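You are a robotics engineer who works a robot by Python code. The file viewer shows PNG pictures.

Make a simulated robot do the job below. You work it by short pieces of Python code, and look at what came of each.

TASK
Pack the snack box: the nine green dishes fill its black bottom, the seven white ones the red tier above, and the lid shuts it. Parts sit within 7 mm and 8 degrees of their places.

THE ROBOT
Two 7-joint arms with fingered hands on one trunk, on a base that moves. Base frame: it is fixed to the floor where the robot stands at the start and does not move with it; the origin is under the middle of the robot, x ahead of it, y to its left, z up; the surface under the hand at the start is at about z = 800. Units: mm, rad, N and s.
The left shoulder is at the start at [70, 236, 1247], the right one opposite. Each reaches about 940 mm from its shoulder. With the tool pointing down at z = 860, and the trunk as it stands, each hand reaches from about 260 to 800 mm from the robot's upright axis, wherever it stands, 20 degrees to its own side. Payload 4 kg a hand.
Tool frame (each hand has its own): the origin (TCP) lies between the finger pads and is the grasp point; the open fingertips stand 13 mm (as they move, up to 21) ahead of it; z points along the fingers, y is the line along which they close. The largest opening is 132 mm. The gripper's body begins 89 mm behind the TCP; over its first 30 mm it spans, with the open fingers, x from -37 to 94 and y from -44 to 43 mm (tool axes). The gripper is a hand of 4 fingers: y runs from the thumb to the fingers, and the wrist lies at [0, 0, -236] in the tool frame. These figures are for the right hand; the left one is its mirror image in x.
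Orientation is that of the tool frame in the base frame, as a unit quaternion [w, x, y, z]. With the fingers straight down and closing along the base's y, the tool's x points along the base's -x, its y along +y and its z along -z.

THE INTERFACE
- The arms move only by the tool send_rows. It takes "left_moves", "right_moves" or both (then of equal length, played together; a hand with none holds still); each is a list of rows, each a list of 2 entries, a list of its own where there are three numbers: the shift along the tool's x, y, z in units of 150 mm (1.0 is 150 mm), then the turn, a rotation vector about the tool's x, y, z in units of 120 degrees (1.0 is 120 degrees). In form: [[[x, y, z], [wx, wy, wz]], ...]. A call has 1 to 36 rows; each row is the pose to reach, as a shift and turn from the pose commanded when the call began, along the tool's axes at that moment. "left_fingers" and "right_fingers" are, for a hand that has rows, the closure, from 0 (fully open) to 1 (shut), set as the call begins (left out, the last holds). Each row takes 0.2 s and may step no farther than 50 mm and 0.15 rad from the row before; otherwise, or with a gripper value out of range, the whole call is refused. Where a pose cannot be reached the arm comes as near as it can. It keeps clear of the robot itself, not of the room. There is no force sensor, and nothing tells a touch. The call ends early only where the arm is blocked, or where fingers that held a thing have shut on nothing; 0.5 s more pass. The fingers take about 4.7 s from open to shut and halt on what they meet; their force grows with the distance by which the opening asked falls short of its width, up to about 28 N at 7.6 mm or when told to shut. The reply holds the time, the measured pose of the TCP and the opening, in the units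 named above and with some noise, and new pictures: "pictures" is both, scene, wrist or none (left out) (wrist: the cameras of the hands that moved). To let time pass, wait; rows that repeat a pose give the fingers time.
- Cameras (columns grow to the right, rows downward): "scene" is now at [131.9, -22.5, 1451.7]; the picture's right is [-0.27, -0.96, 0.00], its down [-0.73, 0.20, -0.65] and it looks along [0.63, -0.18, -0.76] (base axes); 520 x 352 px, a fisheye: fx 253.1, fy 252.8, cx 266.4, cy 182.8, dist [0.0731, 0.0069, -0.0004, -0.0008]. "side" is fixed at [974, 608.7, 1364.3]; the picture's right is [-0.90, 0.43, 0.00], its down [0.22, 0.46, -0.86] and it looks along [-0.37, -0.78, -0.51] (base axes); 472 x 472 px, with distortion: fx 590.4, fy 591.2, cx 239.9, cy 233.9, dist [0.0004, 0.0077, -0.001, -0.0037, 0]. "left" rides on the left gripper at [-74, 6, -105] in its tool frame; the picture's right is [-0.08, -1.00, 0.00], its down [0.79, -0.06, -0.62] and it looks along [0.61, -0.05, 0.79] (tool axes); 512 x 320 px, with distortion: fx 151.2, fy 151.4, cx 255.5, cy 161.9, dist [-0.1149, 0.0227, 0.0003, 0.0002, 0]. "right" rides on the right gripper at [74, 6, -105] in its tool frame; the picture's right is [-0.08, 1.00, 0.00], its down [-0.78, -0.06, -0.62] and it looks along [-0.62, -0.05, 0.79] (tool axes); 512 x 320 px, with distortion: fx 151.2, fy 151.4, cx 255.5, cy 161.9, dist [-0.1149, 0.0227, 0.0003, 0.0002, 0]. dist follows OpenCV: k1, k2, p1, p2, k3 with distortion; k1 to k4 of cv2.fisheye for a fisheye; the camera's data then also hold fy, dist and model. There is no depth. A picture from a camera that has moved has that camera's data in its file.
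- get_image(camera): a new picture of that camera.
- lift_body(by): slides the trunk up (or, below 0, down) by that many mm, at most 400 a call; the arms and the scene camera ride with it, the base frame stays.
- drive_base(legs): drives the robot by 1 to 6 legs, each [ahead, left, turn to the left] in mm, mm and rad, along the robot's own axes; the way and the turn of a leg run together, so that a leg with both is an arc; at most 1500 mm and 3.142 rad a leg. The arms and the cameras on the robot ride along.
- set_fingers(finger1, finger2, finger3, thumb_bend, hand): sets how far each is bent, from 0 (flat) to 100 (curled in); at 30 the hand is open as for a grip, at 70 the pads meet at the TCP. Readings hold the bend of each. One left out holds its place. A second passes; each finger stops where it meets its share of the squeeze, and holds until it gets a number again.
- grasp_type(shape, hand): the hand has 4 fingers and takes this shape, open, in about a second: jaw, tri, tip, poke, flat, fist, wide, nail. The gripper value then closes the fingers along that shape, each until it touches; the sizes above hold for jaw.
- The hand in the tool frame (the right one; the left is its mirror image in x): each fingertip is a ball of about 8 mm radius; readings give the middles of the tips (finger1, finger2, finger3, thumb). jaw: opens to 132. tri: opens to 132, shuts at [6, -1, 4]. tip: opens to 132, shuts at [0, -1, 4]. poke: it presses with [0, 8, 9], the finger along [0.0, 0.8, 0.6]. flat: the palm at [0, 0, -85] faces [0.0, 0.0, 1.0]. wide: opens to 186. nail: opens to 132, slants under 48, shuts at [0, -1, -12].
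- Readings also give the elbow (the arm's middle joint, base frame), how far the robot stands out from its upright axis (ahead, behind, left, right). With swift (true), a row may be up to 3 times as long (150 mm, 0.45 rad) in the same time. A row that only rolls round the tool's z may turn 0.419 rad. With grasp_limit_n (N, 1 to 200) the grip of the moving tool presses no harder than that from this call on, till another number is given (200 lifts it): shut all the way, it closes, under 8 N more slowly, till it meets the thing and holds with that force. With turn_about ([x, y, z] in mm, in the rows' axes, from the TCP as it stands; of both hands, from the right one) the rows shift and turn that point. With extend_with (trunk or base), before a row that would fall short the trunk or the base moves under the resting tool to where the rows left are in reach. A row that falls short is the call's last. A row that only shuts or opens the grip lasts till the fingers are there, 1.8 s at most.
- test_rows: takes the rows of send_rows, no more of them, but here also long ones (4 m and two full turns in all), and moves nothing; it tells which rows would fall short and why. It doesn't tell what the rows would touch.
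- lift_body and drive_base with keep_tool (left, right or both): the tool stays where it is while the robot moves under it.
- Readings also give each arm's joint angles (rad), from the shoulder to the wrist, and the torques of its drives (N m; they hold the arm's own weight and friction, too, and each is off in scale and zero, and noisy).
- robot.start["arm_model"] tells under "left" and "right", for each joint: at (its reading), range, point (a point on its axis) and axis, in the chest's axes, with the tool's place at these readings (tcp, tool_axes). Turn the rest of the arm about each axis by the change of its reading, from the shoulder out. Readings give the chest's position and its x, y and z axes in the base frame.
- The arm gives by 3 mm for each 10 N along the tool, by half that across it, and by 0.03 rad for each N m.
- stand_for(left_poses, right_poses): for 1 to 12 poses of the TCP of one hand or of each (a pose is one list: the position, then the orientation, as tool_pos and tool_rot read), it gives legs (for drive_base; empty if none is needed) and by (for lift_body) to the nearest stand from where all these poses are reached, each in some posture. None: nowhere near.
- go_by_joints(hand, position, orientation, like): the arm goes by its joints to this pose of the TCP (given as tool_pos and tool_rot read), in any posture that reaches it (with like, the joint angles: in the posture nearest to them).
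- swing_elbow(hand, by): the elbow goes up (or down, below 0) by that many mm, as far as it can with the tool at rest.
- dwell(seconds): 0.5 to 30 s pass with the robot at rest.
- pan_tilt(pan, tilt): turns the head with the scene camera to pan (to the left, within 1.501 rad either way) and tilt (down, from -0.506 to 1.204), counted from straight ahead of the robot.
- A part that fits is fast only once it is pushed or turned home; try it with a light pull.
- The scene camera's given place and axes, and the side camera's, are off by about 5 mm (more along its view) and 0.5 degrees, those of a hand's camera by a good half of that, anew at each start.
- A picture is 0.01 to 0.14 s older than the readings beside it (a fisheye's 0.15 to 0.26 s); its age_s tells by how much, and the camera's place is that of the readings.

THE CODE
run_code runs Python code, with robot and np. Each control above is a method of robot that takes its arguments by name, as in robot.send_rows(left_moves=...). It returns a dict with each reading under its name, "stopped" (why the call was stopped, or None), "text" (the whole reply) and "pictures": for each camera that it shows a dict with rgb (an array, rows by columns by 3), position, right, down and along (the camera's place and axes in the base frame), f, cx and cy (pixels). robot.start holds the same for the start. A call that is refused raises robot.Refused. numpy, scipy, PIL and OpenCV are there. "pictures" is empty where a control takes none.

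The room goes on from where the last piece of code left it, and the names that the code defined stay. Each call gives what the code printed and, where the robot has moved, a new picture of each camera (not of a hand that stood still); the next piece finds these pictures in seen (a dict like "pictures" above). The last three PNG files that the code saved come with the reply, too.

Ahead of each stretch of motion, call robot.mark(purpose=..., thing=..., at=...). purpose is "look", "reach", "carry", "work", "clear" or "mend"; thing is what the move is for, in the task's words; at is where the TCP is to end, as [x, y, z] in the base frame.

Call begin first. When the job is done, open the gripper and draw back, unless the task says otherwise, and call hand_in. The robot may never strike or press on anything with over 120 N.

Request:
begin()

```text
The code runs in /workdir/runs/start0.
clock: 0.0
left_tool_pos: [532.7, 167.0, 1042.2]
left_tool_rot: [0.0, 0.0, 1.0, 0.0]
left_grip_width: 131.8
left_shape: jaw
left_bend: [30.0, 30.0, 30.0, 30.0]
left_fingertips: [[-23.4, 73.8, 5.2], [0.5, 74.3, 5.2], [22.7, 73.3, 5.2], [0.0, -76.7, 3.2]]
left_joint angles: [2.016, 0.56, -1.861, 1.744, -1.461, 0.358, -1.993]
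left_joint torques: [12.78, 1.72, 7.81, -1.55, 0.21, -0.31, 0.08]
left_elbow: [353.3, 396.4, 1372.5]
right_tool_pos: [418.9, -320.7, 1065.8]
right_tool_rot: [-0.001, -0.001, 1.0, -0.001]
right_grip_width: 131.9
right_shape: jaw
right_bend: [30.0, 30.0, 30.0, 30.0]
right_fingertips: [[23.3, 73.7, 5.3], [-0.5, 73.6, 6.0], [-22.8, 74.3, 5.5], [0.0, -75.6, 4.1]]
right_joint angles: [-0.37, 2.309, 0.473, 2.218, -1.112, 0.517, 1.086]
right_joint torques: [12.04, 9.64, 7.24, -3.38, 0.0, 0.03, -0.08]
right_elbow: [183.3, -483.5, 1465.3]
trunk travel left (down, up): [-726.0, 214.0]
robot x, y, heading: [-1.3, 1.7, -0.004]
stands out: [634.0, 288.0, 469.0, 567.0]
chest position: [4.3, -0.1, 1245.8]
chest axes: [[1.0, 0.0, -0.0033], [0.0, 1.0, 0.0005], [0.0033, -0.0005, 1.0]]
head pan, tilt: [-0.274, 0.855]
at 0 s; pictures: scene, right, left, side
```

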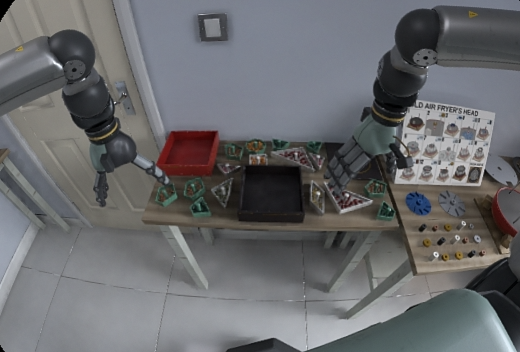

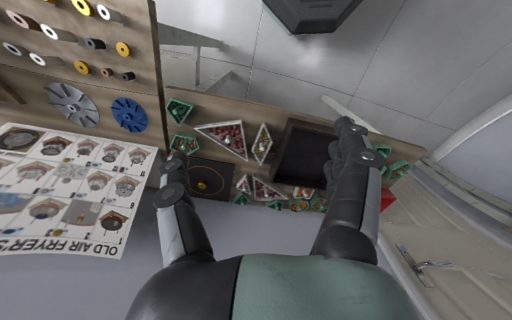

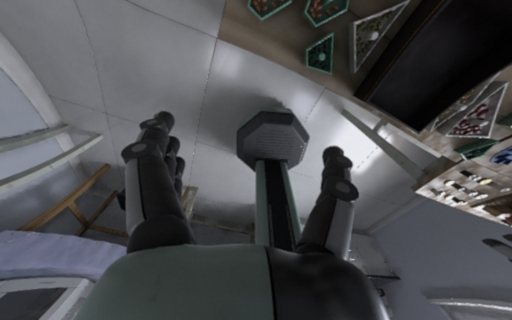

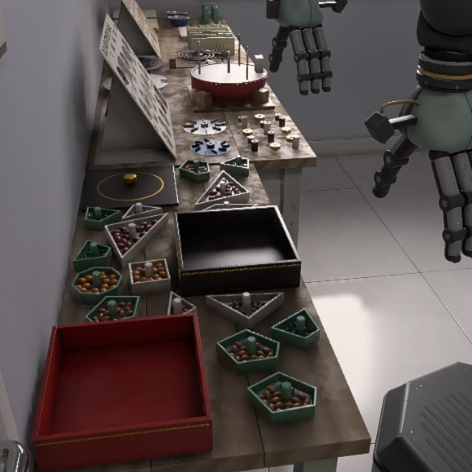

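```python
import cv2, os, json
from PIL import Image
print(os.getcwd(), os.listdir('.'))
S=robot.start
print(S.keys())
for k,v in S['pictures'].items():
    print(k, {a:(b if a!='rgb' else b.shape) for a,b in v.items()})
print(S['arm_model'])
def up(p,name,box=None,s=3):
    im=p['rgb'] if isinstance(p,dict) else p
    if box: im=im[box[1]:box[3],box[0]:box[2]]
    im=cv2.resize(im,None,fx=s,fy=s,interpolation=cv2.INTER_CUBIC)
    Image.fromarray(im).save(name)
up(S['pictures']['scene'],'a.png',(130,110,420,250),5)
up(S['pictures']['side'],'b.png',(20,140,380,472),4)
up(S['pictures']['right'],'c.png',(150,80,430,230),5)
```

```text
/workdir/runs/start0 ['now.json', '.link', '.new', '.mark', '.shown', 'printed.txt', 'pics']
dict_keys(['stopped', 'text', 'clock', 'left_tool_pos', 'left_tool_rot', 'left_grip_width', 'left_shape', 'left_bend', 'left_fingertips', 'left_joint angles', 'left_joint torques', 'left_elbow', 'right_tool_pos', 'right_tool_rot', 'right_grip_width', 'right_shape', 'right_bend', 'right_fingertips', 'right_joint angles', 'right_joint torques', 'right_elbow', 'trunk travel left (down, up)', 'robot x, y, heading', 'stands out', 'chest position', 'chest axes', 'head pan, tilt', 'pictures', 'arm_model'])
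scene {'position': array([ 131.9,  -22.5, 1451.7]), 'right': array([-2.709e-01, -9.626e-01,  4.000e-04]), 'down': array([-0.7289,  0.2049, -0.6532]), 'along': array([ 0.6287, -0.1772, -0.7572]), 'f': 253.1, 'cx': 266.4, 'cy': 182.8, 'fy': 252.8, 'dist': array([ 0.0731,  0.0069, -0.0004, -0.0008]), 'model': 'fisheye', 'age_s': 0.174, 'rgb': (352, 520, 3)}
right {'position': array([ 346. , -315.4, 1171.5]), 'right': array([0.0785, 0.9969, 0.0012]), 'down': array([ 0.7852, -0.0626,  0.6162]), 'along': array([ 0.6143, -0.0475, -0.7877]), 'f': 151.2, 'cx': 255.5, 'cy': 161.9, 'fy': 151.4, 'dist': array([-0.1149,  0.0227,  0.0003,  0.0002,  0.    ]), 'model': 'radial', 'age_s': 0.127, 'rgb': (320, 512, 3)}
left {'position': array([ 609.4,  173.7, 1148.3]), 'right': array([ 7.79e-02, -9.97e-01,  4.00e-04]), 'down': array([-0.7842, -0.061 ,  0.6175]), 'along': array([-0.6155, -0.0484, -0.7866]), 'f': 151.2, 'cx': 255.5, 'cy': 161.9, 'fy': 151.4, 'dist': array([-0.1149,  0.0227,  0.0003,  0.0002,  0.    ]), 'model': 'radial', 'age_s': 0.123, 'rgb': (320, 512, 3)}
side {'position': array([ 974. ,  608.7, 1364.3]), 'right': array([-0.9032,  0.4293,  0.    ]), 'down': array([ 0.2178,  0.4581, -0.8618]), 'along': array([-0.37  , -0.7784, -0.5072]), 'f': 590.4, 'cx': 239.9, 'cy': 233.9, 'fy': 591.2, 'dist': array([ 0.0004,  0.0077, -0.001 , -0.0037,  0.    ]), 'model': 'radial', 'age_s': 0.119, 'rgb': (472, 472, 3)}
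{'left': {'at': [2.01533, 0.56025, -1.86122, 1.74393, -1.46102, 0.35779, -1.99282], 'range': [[-1.15192, 2.96706], [-0.40143, 2.56563], [-2.56563, 2.56563], [0.03491, 2.51327], [-1.46608, 1.46608], [-2.00713, 2.00713], [-3.00197, 3.00197]], 'point': [[65.9, 162.9, 0.4], [65.9, 236.2, 0.4], [145.5, 291.6, 38.6], [349.5, 395.4, 126.5], [500.3, 157.8, 109.7], [525.7, 169.0, 36.3], [526.0, 169.0, -18.7]], 'axis': [[0.0, -1.0, 0.0005], [-0.433, 0.0005, 0.9014], [-0.7636, -0.5316, -0.3665], [0.2776, 0.2421, -0.9297], [-0.8526, -0.3839, -0.3546], [-0.4097, 0.9122, -0.0026], [-0.0053, 0.0004, 1.0]], 'slides': [False, False, False, False, False, False, False], 'tcp': [527.0, 168.9, -200.1], 'tool_axes': [[-1.0, -0.0001, -0.0053], [-0.0001, 1.0, -0.0004], [0.0053, -0.0004, -1.0]]}, 'right': {'at': [-0.36966, 2.30837, 0.47229, 2.21849, -1.1109, 0.51627, 1.08577], 'range': [[-1.15192, 2.96706], [-0.40143, 2.56563], [-2.56563, 2.56563], [0.03491, 2.51327], [-1.46608, 1.46608], [-2.00713, 2.00713], [-3.00197, 3.00197]], 'point': [[65.9, -161.6, 0.6], [65.9, -234.8, 0.6], [91.0, -311.9, 66.1], [179.5, -482.2, 218.7], [375.6, -301.5, 127.1], [410.2, -319.6, 59.0], [410.5, -319.6, 4.0]], 'axis': [[0.0, -1.0, 0.0005], [-0.9336, 0.0002, 0.3583], [0.2409, -0.7397, 0.6283], [-0.1886, 0.5993, 0.778], [0.7665, -0.4054, 0.4981], [0.4664, 0.8846, 0.0022], [0.0056, -0.0005, -1.0]], 'slides': [False, False, False, False, False, False, False], 'tcp': [411.5, -319.7, -177.3], 'tool_axes': [[-1.0, 0.0001, -0.0056], [0.0001, 1.0, -0.0005], [0.0056, -0.0005, -1.0]]}}
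at 0 s; pictures: a.png, b.png, c.png
```

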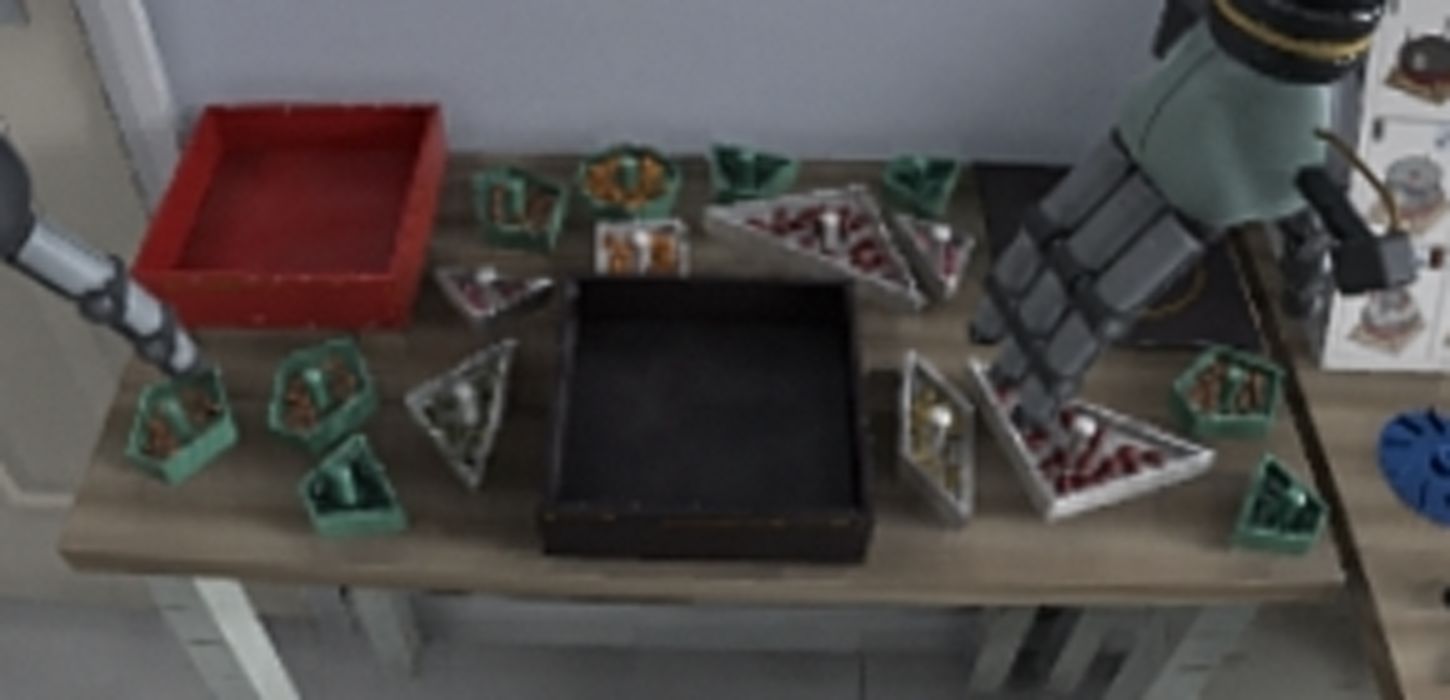

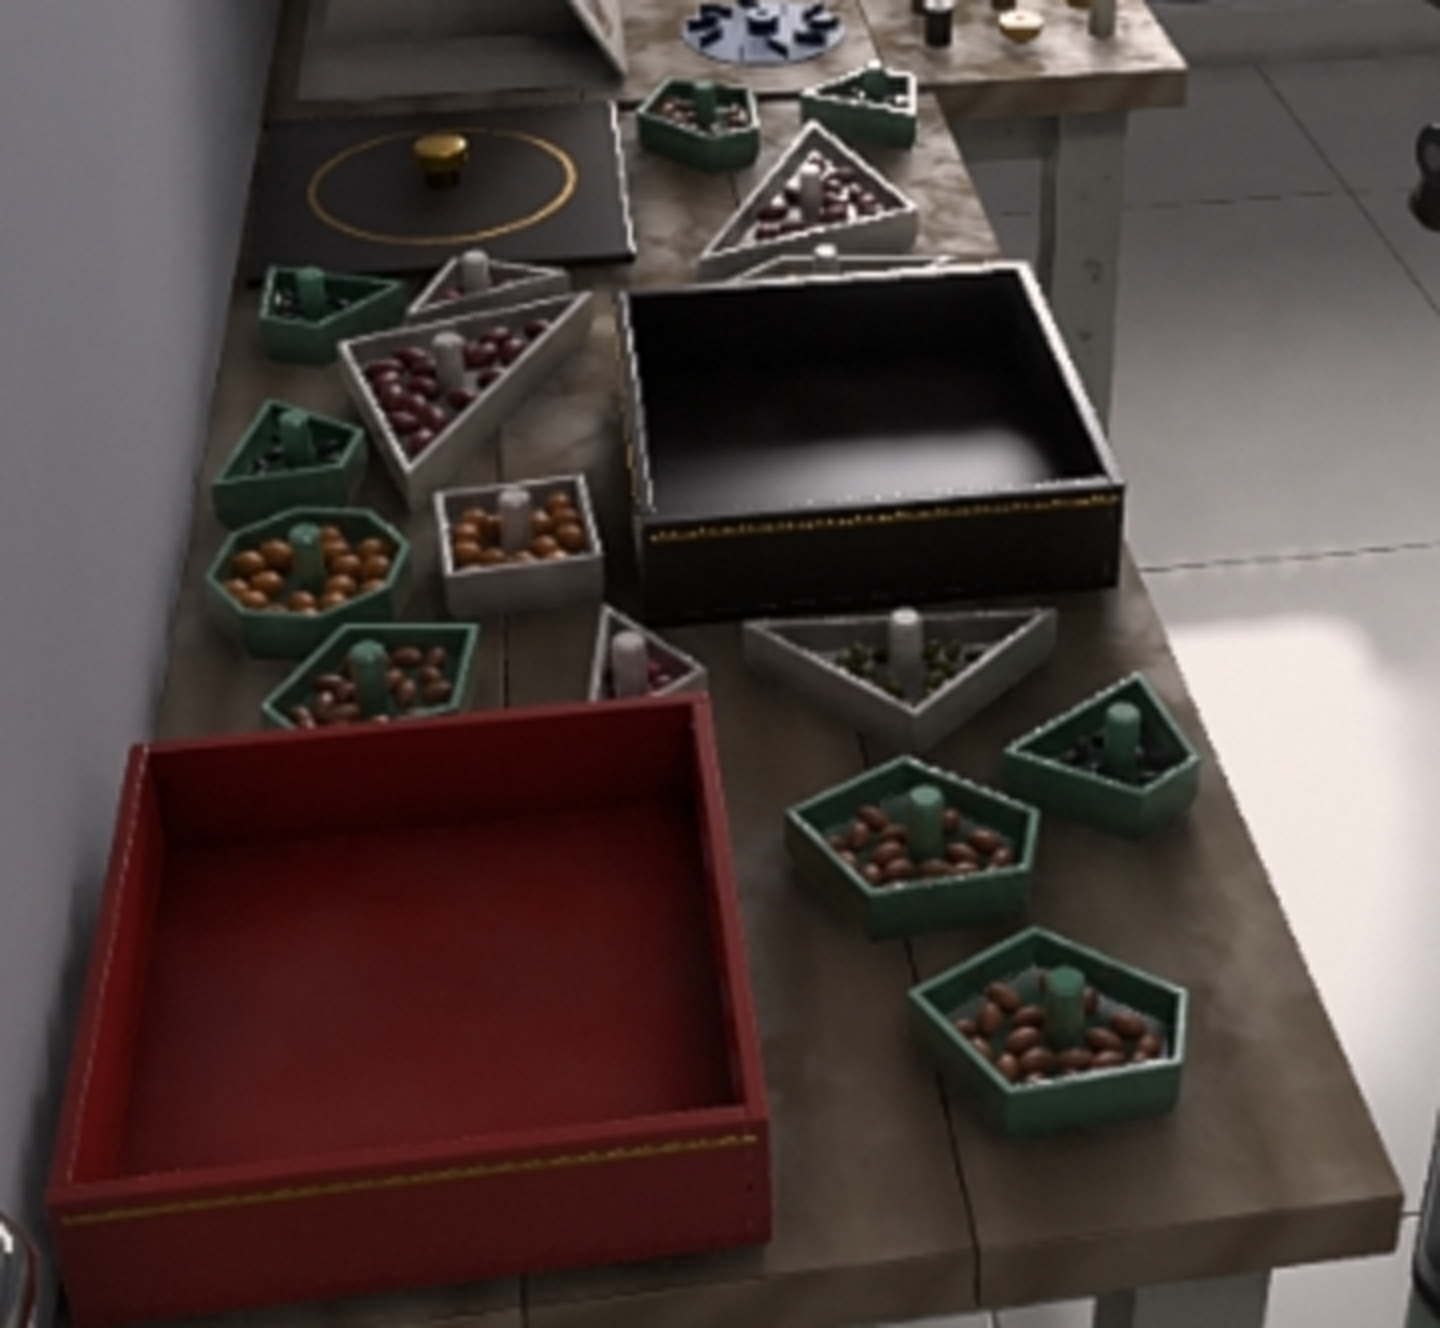

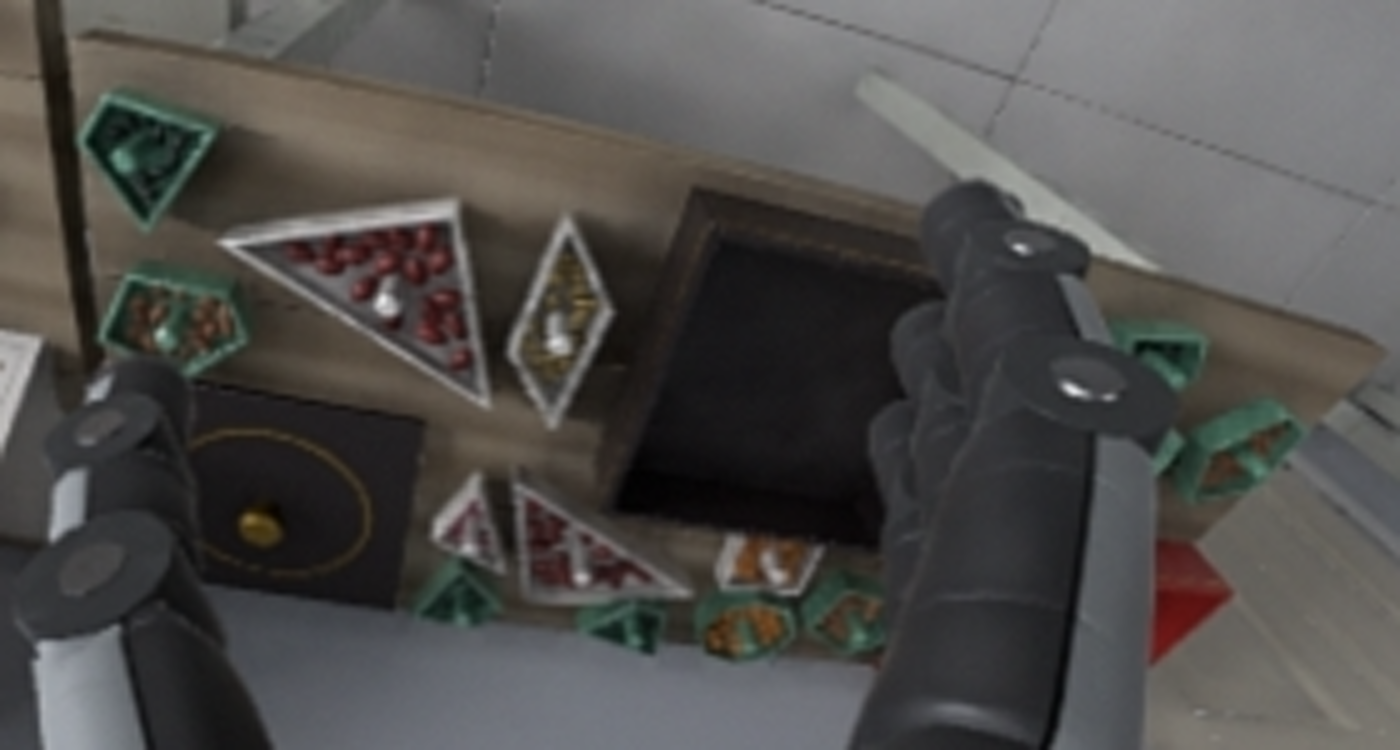

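```python
from scipy.spatial.transform import Rotation as Rot
from scipy.optimize import least_squares
def camR(p): 
    R=np.array([p['right'],p['down'],p['along']],float)
    u,s,vt=np.linalg.svd(R); return u@vt
def proj(p,P):
    P=np.asarray(P,float); sh=P.shape[:-1]
    X=(P.reshape(-1,3)-p['position'])@camR(p).T
    d=p['dist']
    if p['model']=='fisheye':
        r=np.hypot(X[:,0],X[:,1]); th=np.arctan2(r,X[:,2]); t2=th*th
        td=th*(1+d[0]*t2+d[1]*t2**2+d[2]*t2**3+d[3]*t2**4)
        x=X[:,0]/np.maximum(r,1e-9)*td; y=X[:,1]/np.maximum(r,1e-9)*td
    else:
        z=np.where(X[:,2]>1,X[:,2],np.nan)
        a=X[:,0]/z; b=X[:,1]/z; r2=a*a+b*b
        k=1+d[0]*r2+d[1]*r2**2+d[4]*r2**3
        x=a*k+2*d[2]*a*b+d[3]*(r2+2*a*a); y=b*k+d[2]*(r2+2*b*b)+2*d[3]*a*b
    return np.stack([x*p['f']+p['cx'],y*p['fy']+p['cy']],-1).reshape(sh+(2,))
def ray(p,uv):
    uv=np.asarray(uv,float).reshape(-1,2)
    x=(uv[:,0]-p['cx'])/p['f']; y=(uv[:,1]-p['cy'])/p['fy']; d=p['dist']
    if p['model']=='fisheye':
        td=np.hypot(x,y); th=td.copy()
        for i in range(30):
            t2=th*th; th=td/(1+d[0]*t2+d[1]*t2**2+d[2]*t2**3+d[3]*t2**4)
        v=np.stack([x/td*np.sin(th),y/td*np.sin(th),np.cos(th)],-1)
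    else:
        a=x.copy(); b=y.copy()
        for i in range(200):
            r2=a*a+b*b; k=1+d[0]*r2+d[1]*r2**2+d[4]*r2**3
            a2=(x-2*d[2]*a*b-d[3]*(r2+2*a*a))/k; b2=(y-d[2]*(r2+2*b*b)-2*d[3]*a*b)/k
            a=0.5*a+0.5*a2; b=0.5*b+0.5*b2
        v=np.stack([a,b,np.ones_like(a)],-1)
    v=v@camR(p); return v/np.linalg.norm(v,axis=1)[:,None]
def bp(p,uv,z):
    v=ray(p,uv); t=(z-p['position'][2])/v[:,2]
    return p['position']+v*t[:,None]
def tri(obs):
    A=np.zeros((3,3)); b=np.zeros(3)
    for p,uv in obs:
        v=ray(p,uv)[0]; M=np.eye(3)-np.outer(v,v); A+=M; b+=M@p['position']
    X=np.linalg.solve(A,b)
    return X,[np.round(proj(p,X)-uv,1) for p,uv in obs]
def grab(cam,n=8):
    ps=[robot.get_image(camera=cam)['pictures'][cam] for i in range(n)]
    q=dict(ps[0]); q['rgb']=np.clip(np.mean([p['rgb'].astype(float) for p in ps],0)+.5,0,255).astype(np.uint8)
    for k in ['position','right','down','along']: q[k]=np.mean([p[k] for p in ps],0)
    return q
def ortho(p,z,x0,x1,y0,y1,s=2):
    # up = +x, left = +y
    xs=np.arange(x1,x0,-1/s); ys=np.arange(y1,y0,-1/s)
    X,Y=np.meshgrid(xs,ys,indexing='ij')
    uv=proj(p,np.stack([X,Y,np.full_like(X,z)],-1)).astype(np.float32)
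    uv=np.nan_to_num(uv,nan=-100)
    return cv2.remap(p['rgb'],uv[...,0],uv[...,1],cv2.INTER_CUBIC)
import time
t=time.time()
P0={c:grab(c,12) for c in ['scene','side','left','right']}
print(time.time()-t)
r=robot.get_image(camera='side'); print(r['text'])
for c,n in [('side','a.png'),('scene','b.png'),('right','c.png')]:
    Image.fromarray(ortho(P0[c],828,250,900,-650,350,1.5)).save(n)
```

```text
12.379150390625
taken
at 0 s; pictures: a.png, b.png, c.png
```

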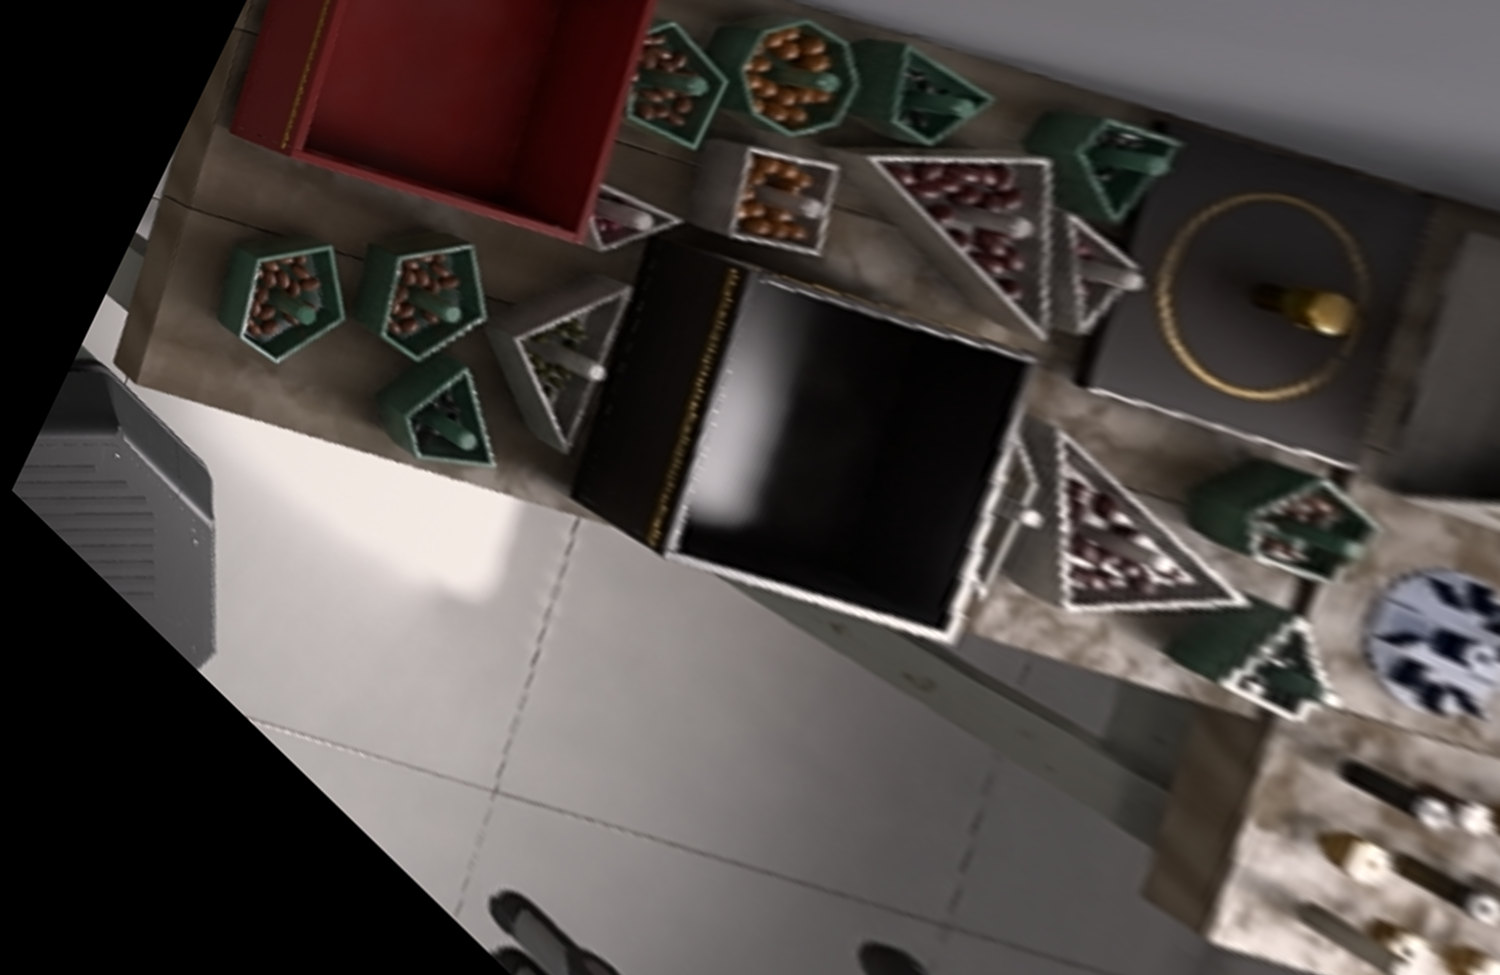

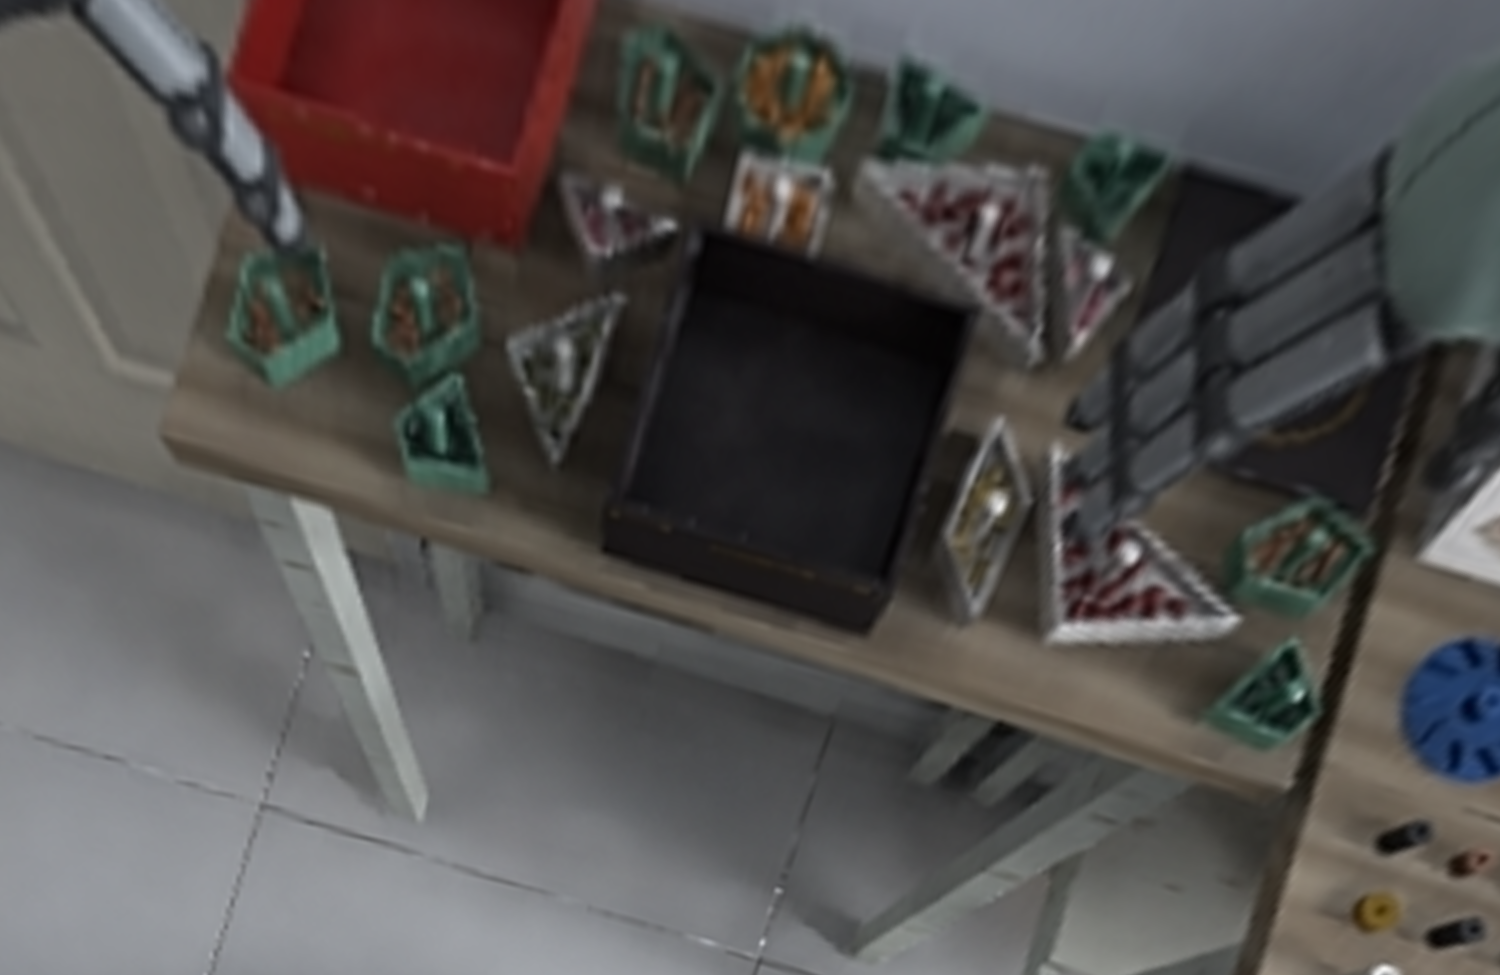

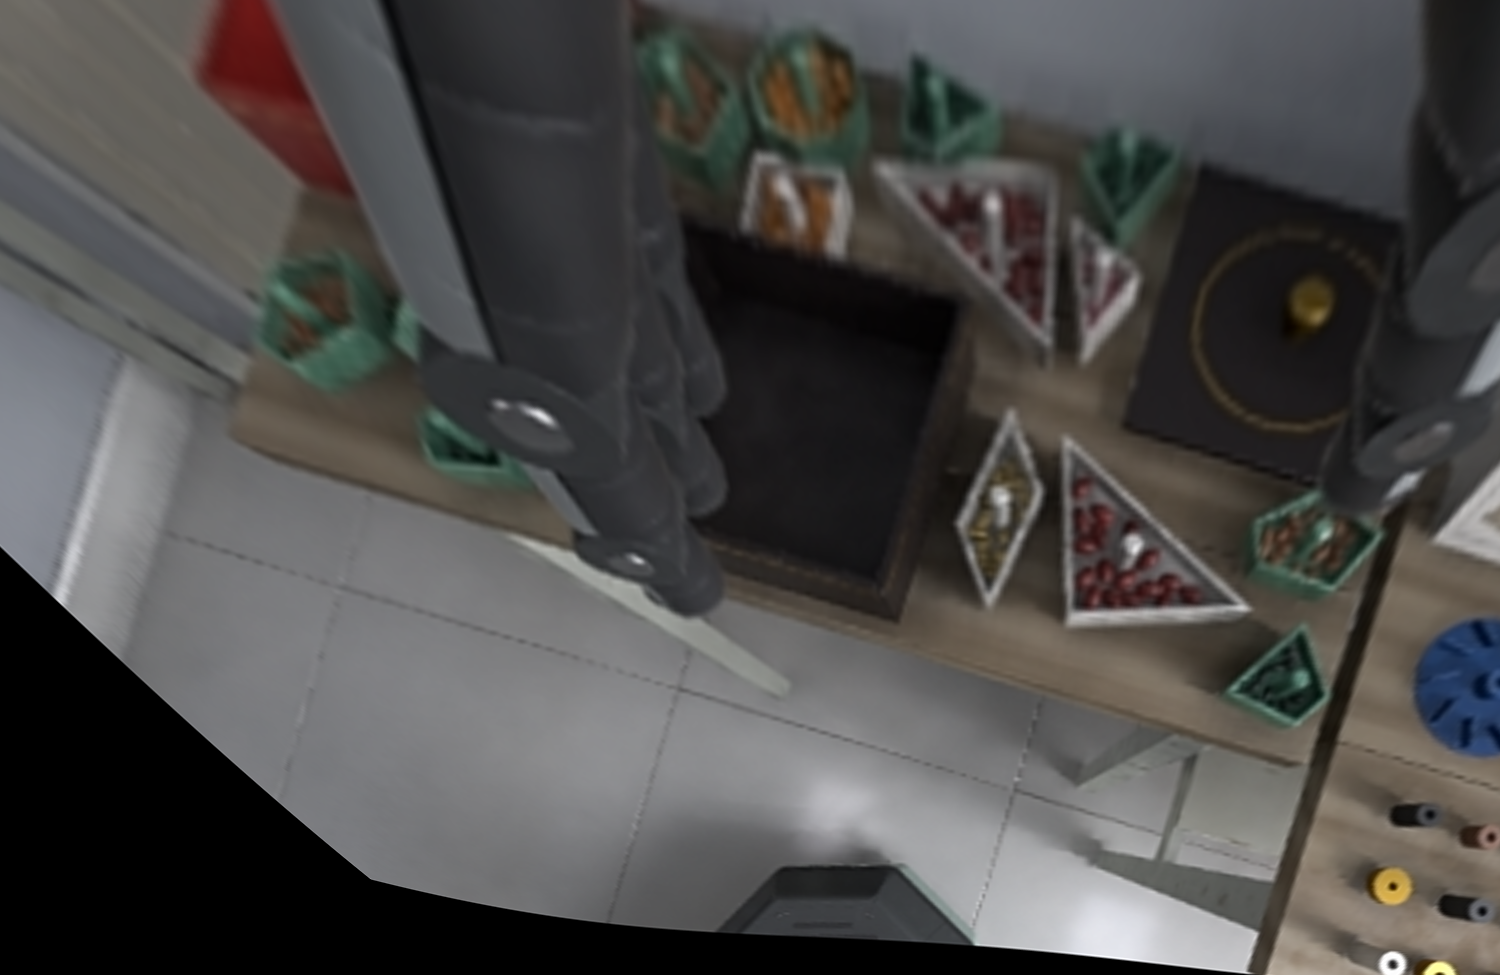

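```python
from PIL import ImageDraw
def zoom(p,name,box,s=8,gamma=0.75,lines=(),pts=(),tick=10):
    im=p['rgb'] if isinstance(p,dict) else p
    x0,y0,x1,y1=[int(b) for b in box]
    # output pixel (i,j) <-> image coords (x0+i/s, y0+j/s)
    U,V=np.meshgrid(x0+np.arange(int((x1-x0)*s))/s,y0+np.arange(int((y1-y0)*s))/s)
    o=cv2.remap(im,U.astype(np.float32),V.astype(np.float32),cv2.INTER_CUBIC)
    o=(255*(o/255.)**gamma).astype(np.uint8)
    for L in lines:
        col=(255,255,0)
        if isinstance(L,tuple): L,col=L
        L=np.asarray(L)
        if np.isnan(L).any(): continue
        cv2.polylines(o,[np.round((L-[x0,y0])*s*16).astype(np.int32)],False,col,1,cv2.LINE_AA,4)
    for q in pts:
        if np.isnan(q).any(): continue
        cv2.drawMarker(o,tuple(int(round(a)) for a in (np.array(q)-[x0,y0])*s),(255,0,255),cv2.MARKER_CROSS,9,1)
    if tick:
        for u in range((x0//tick+1)*tick,x1,tick):
            cv2.line(o,(int((u-x0)*s),0),(int((u-x0)*s),8),(0,255,255),1); cv2.putText(o,str(u),(int((u-x0)*s)-12,20),0,0.4,(0,255,255),1)
        for v in range((y0//tick+1)*tick,y1,tick):
            cv2.line(o,(0,int((v-y0)*s)),(8,int((v-y0)*s)),(0,255,255),1); cv2.putText(o,str(v),(10,int((v-y0)*s)+4),0,0.4,(0,255,255),1)
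    if name: Image.fromarray(o).save(name)
    return o
zoom(P0['side'],'a.png',(190,280,340,430),8)
zoom(P0['side'],'b.png',(60,190,210,340),8)
zoom(P0['side'],'c.png',(160,150,310,300),8);
```

```text
at 0 s; pictures: a.png, b.png, c.png
```

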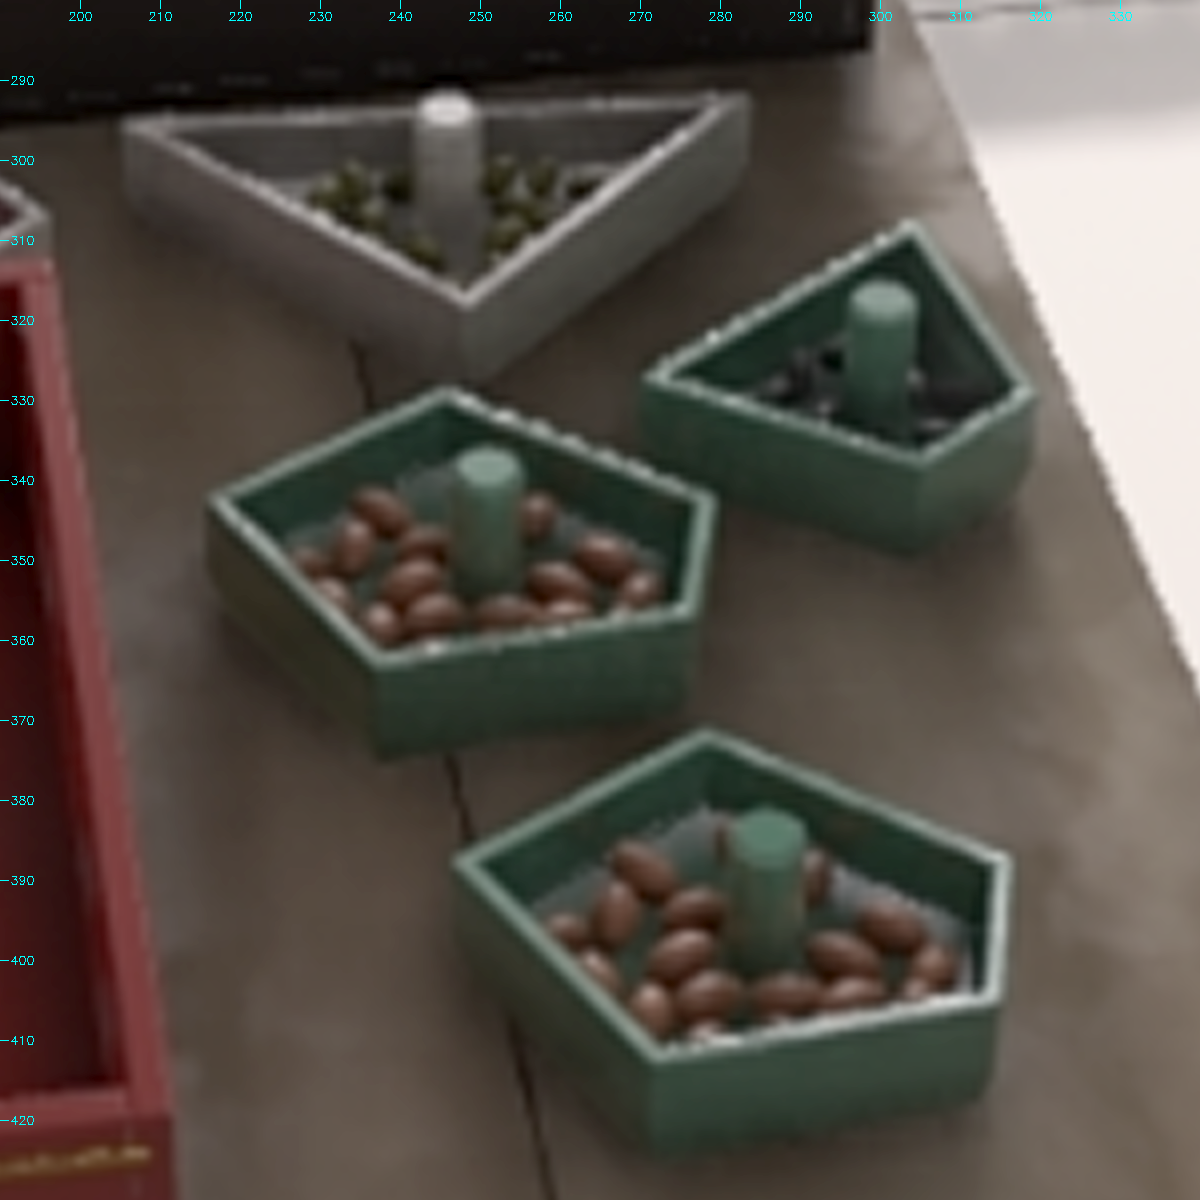

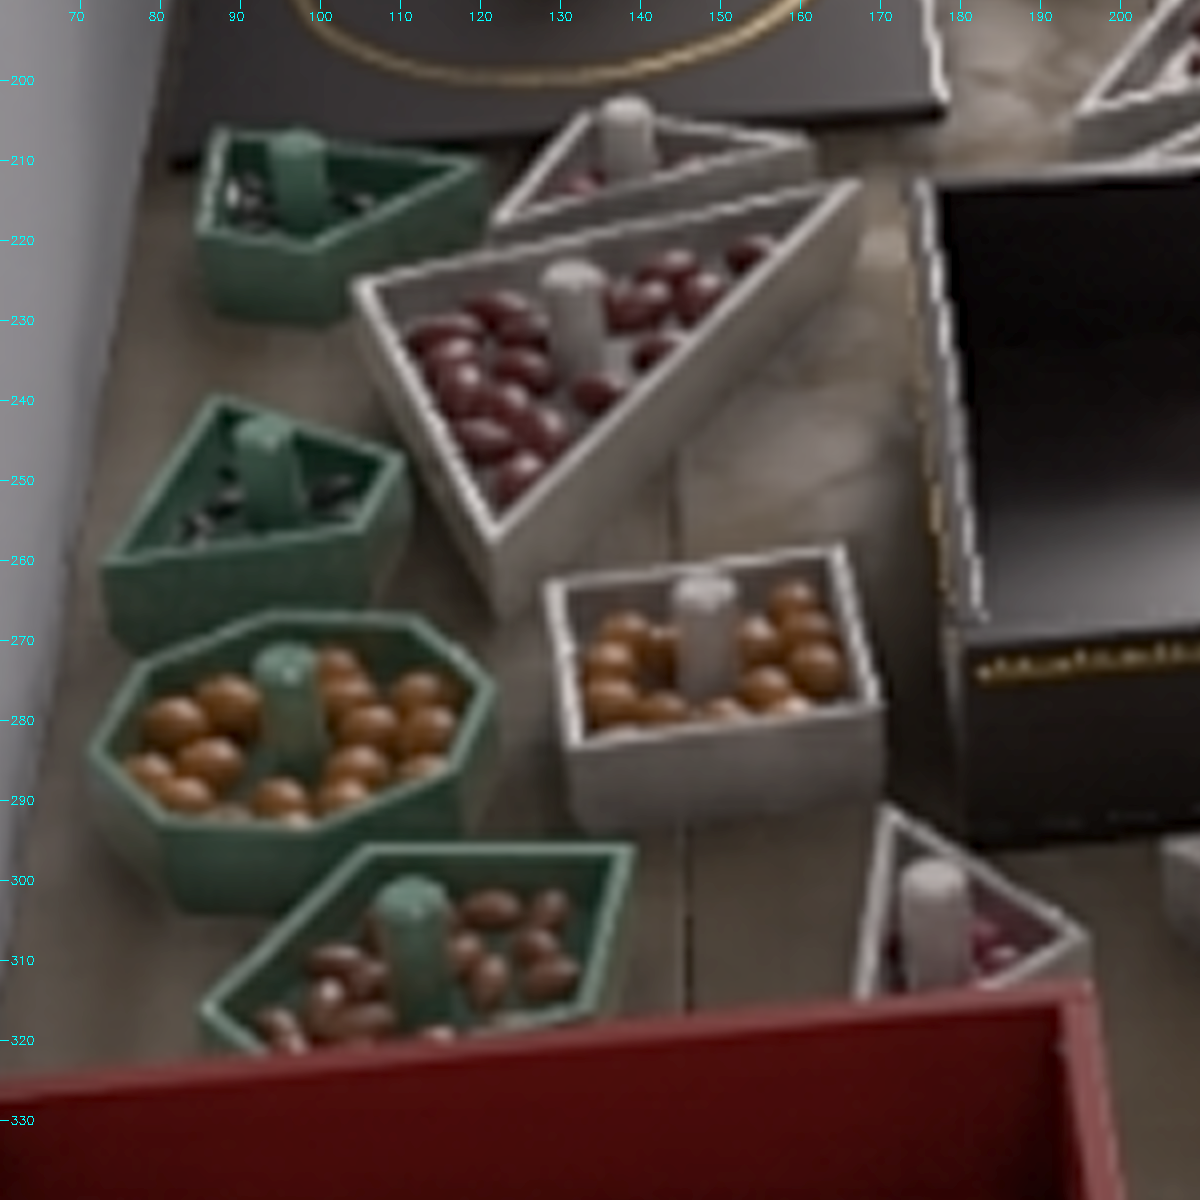

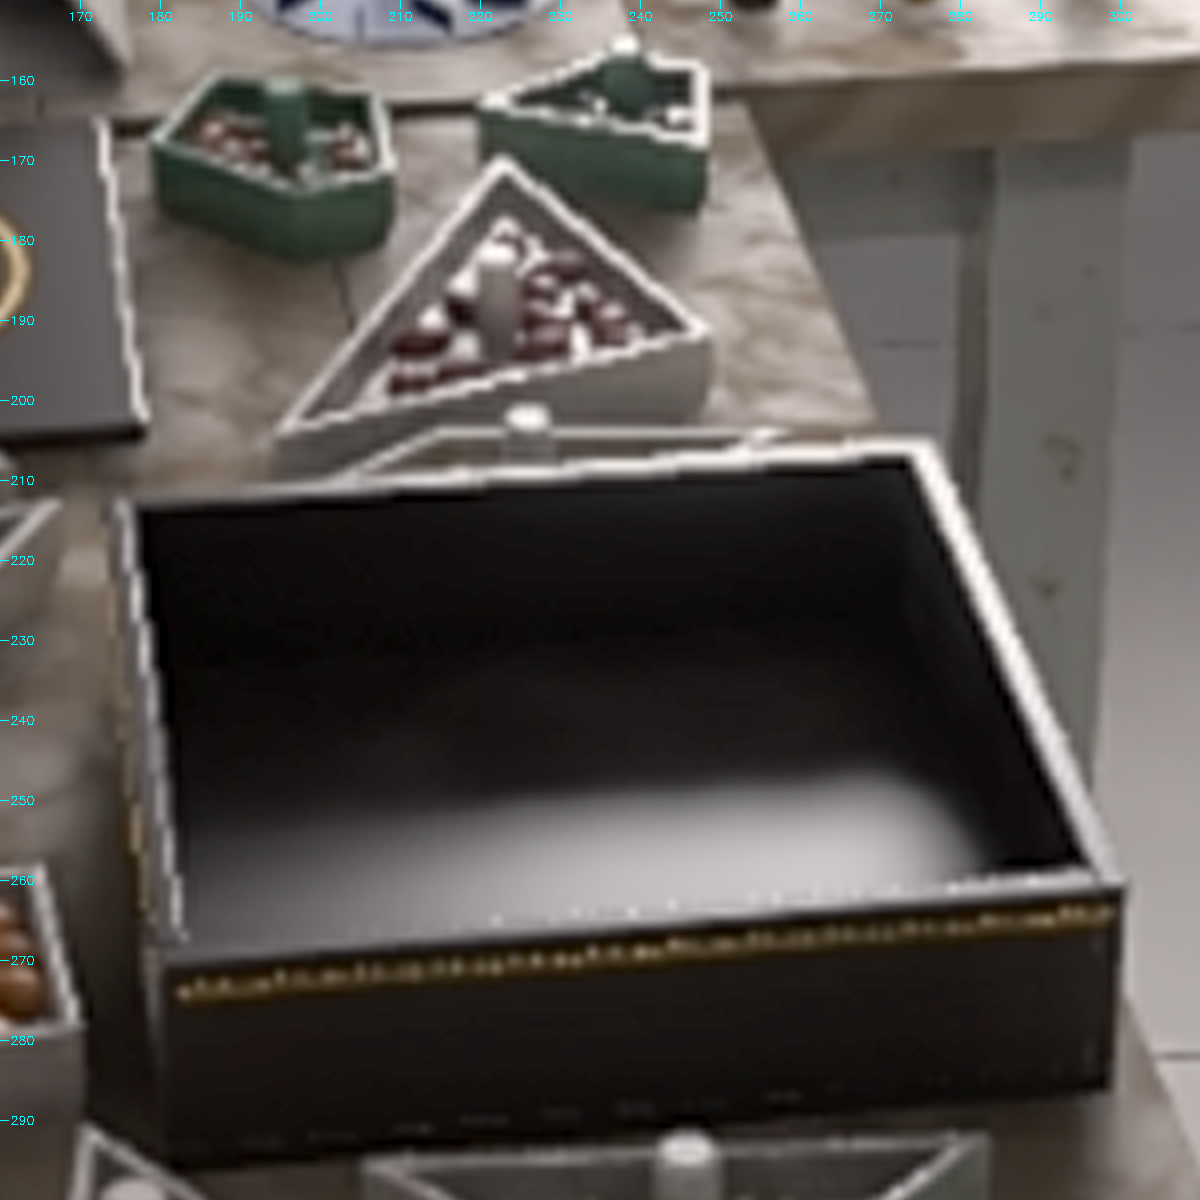

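```python
zoom(P0['scene'],'a.png',(140,120,290,235),10)
zoom(P0['scene'],'b.png',(260,120,410,235),10)
zoom(P0['side'],'c.png',(20,300,230,472),6);
```

```text
at 0 s; pictures: a.png, b.png, c.png
```

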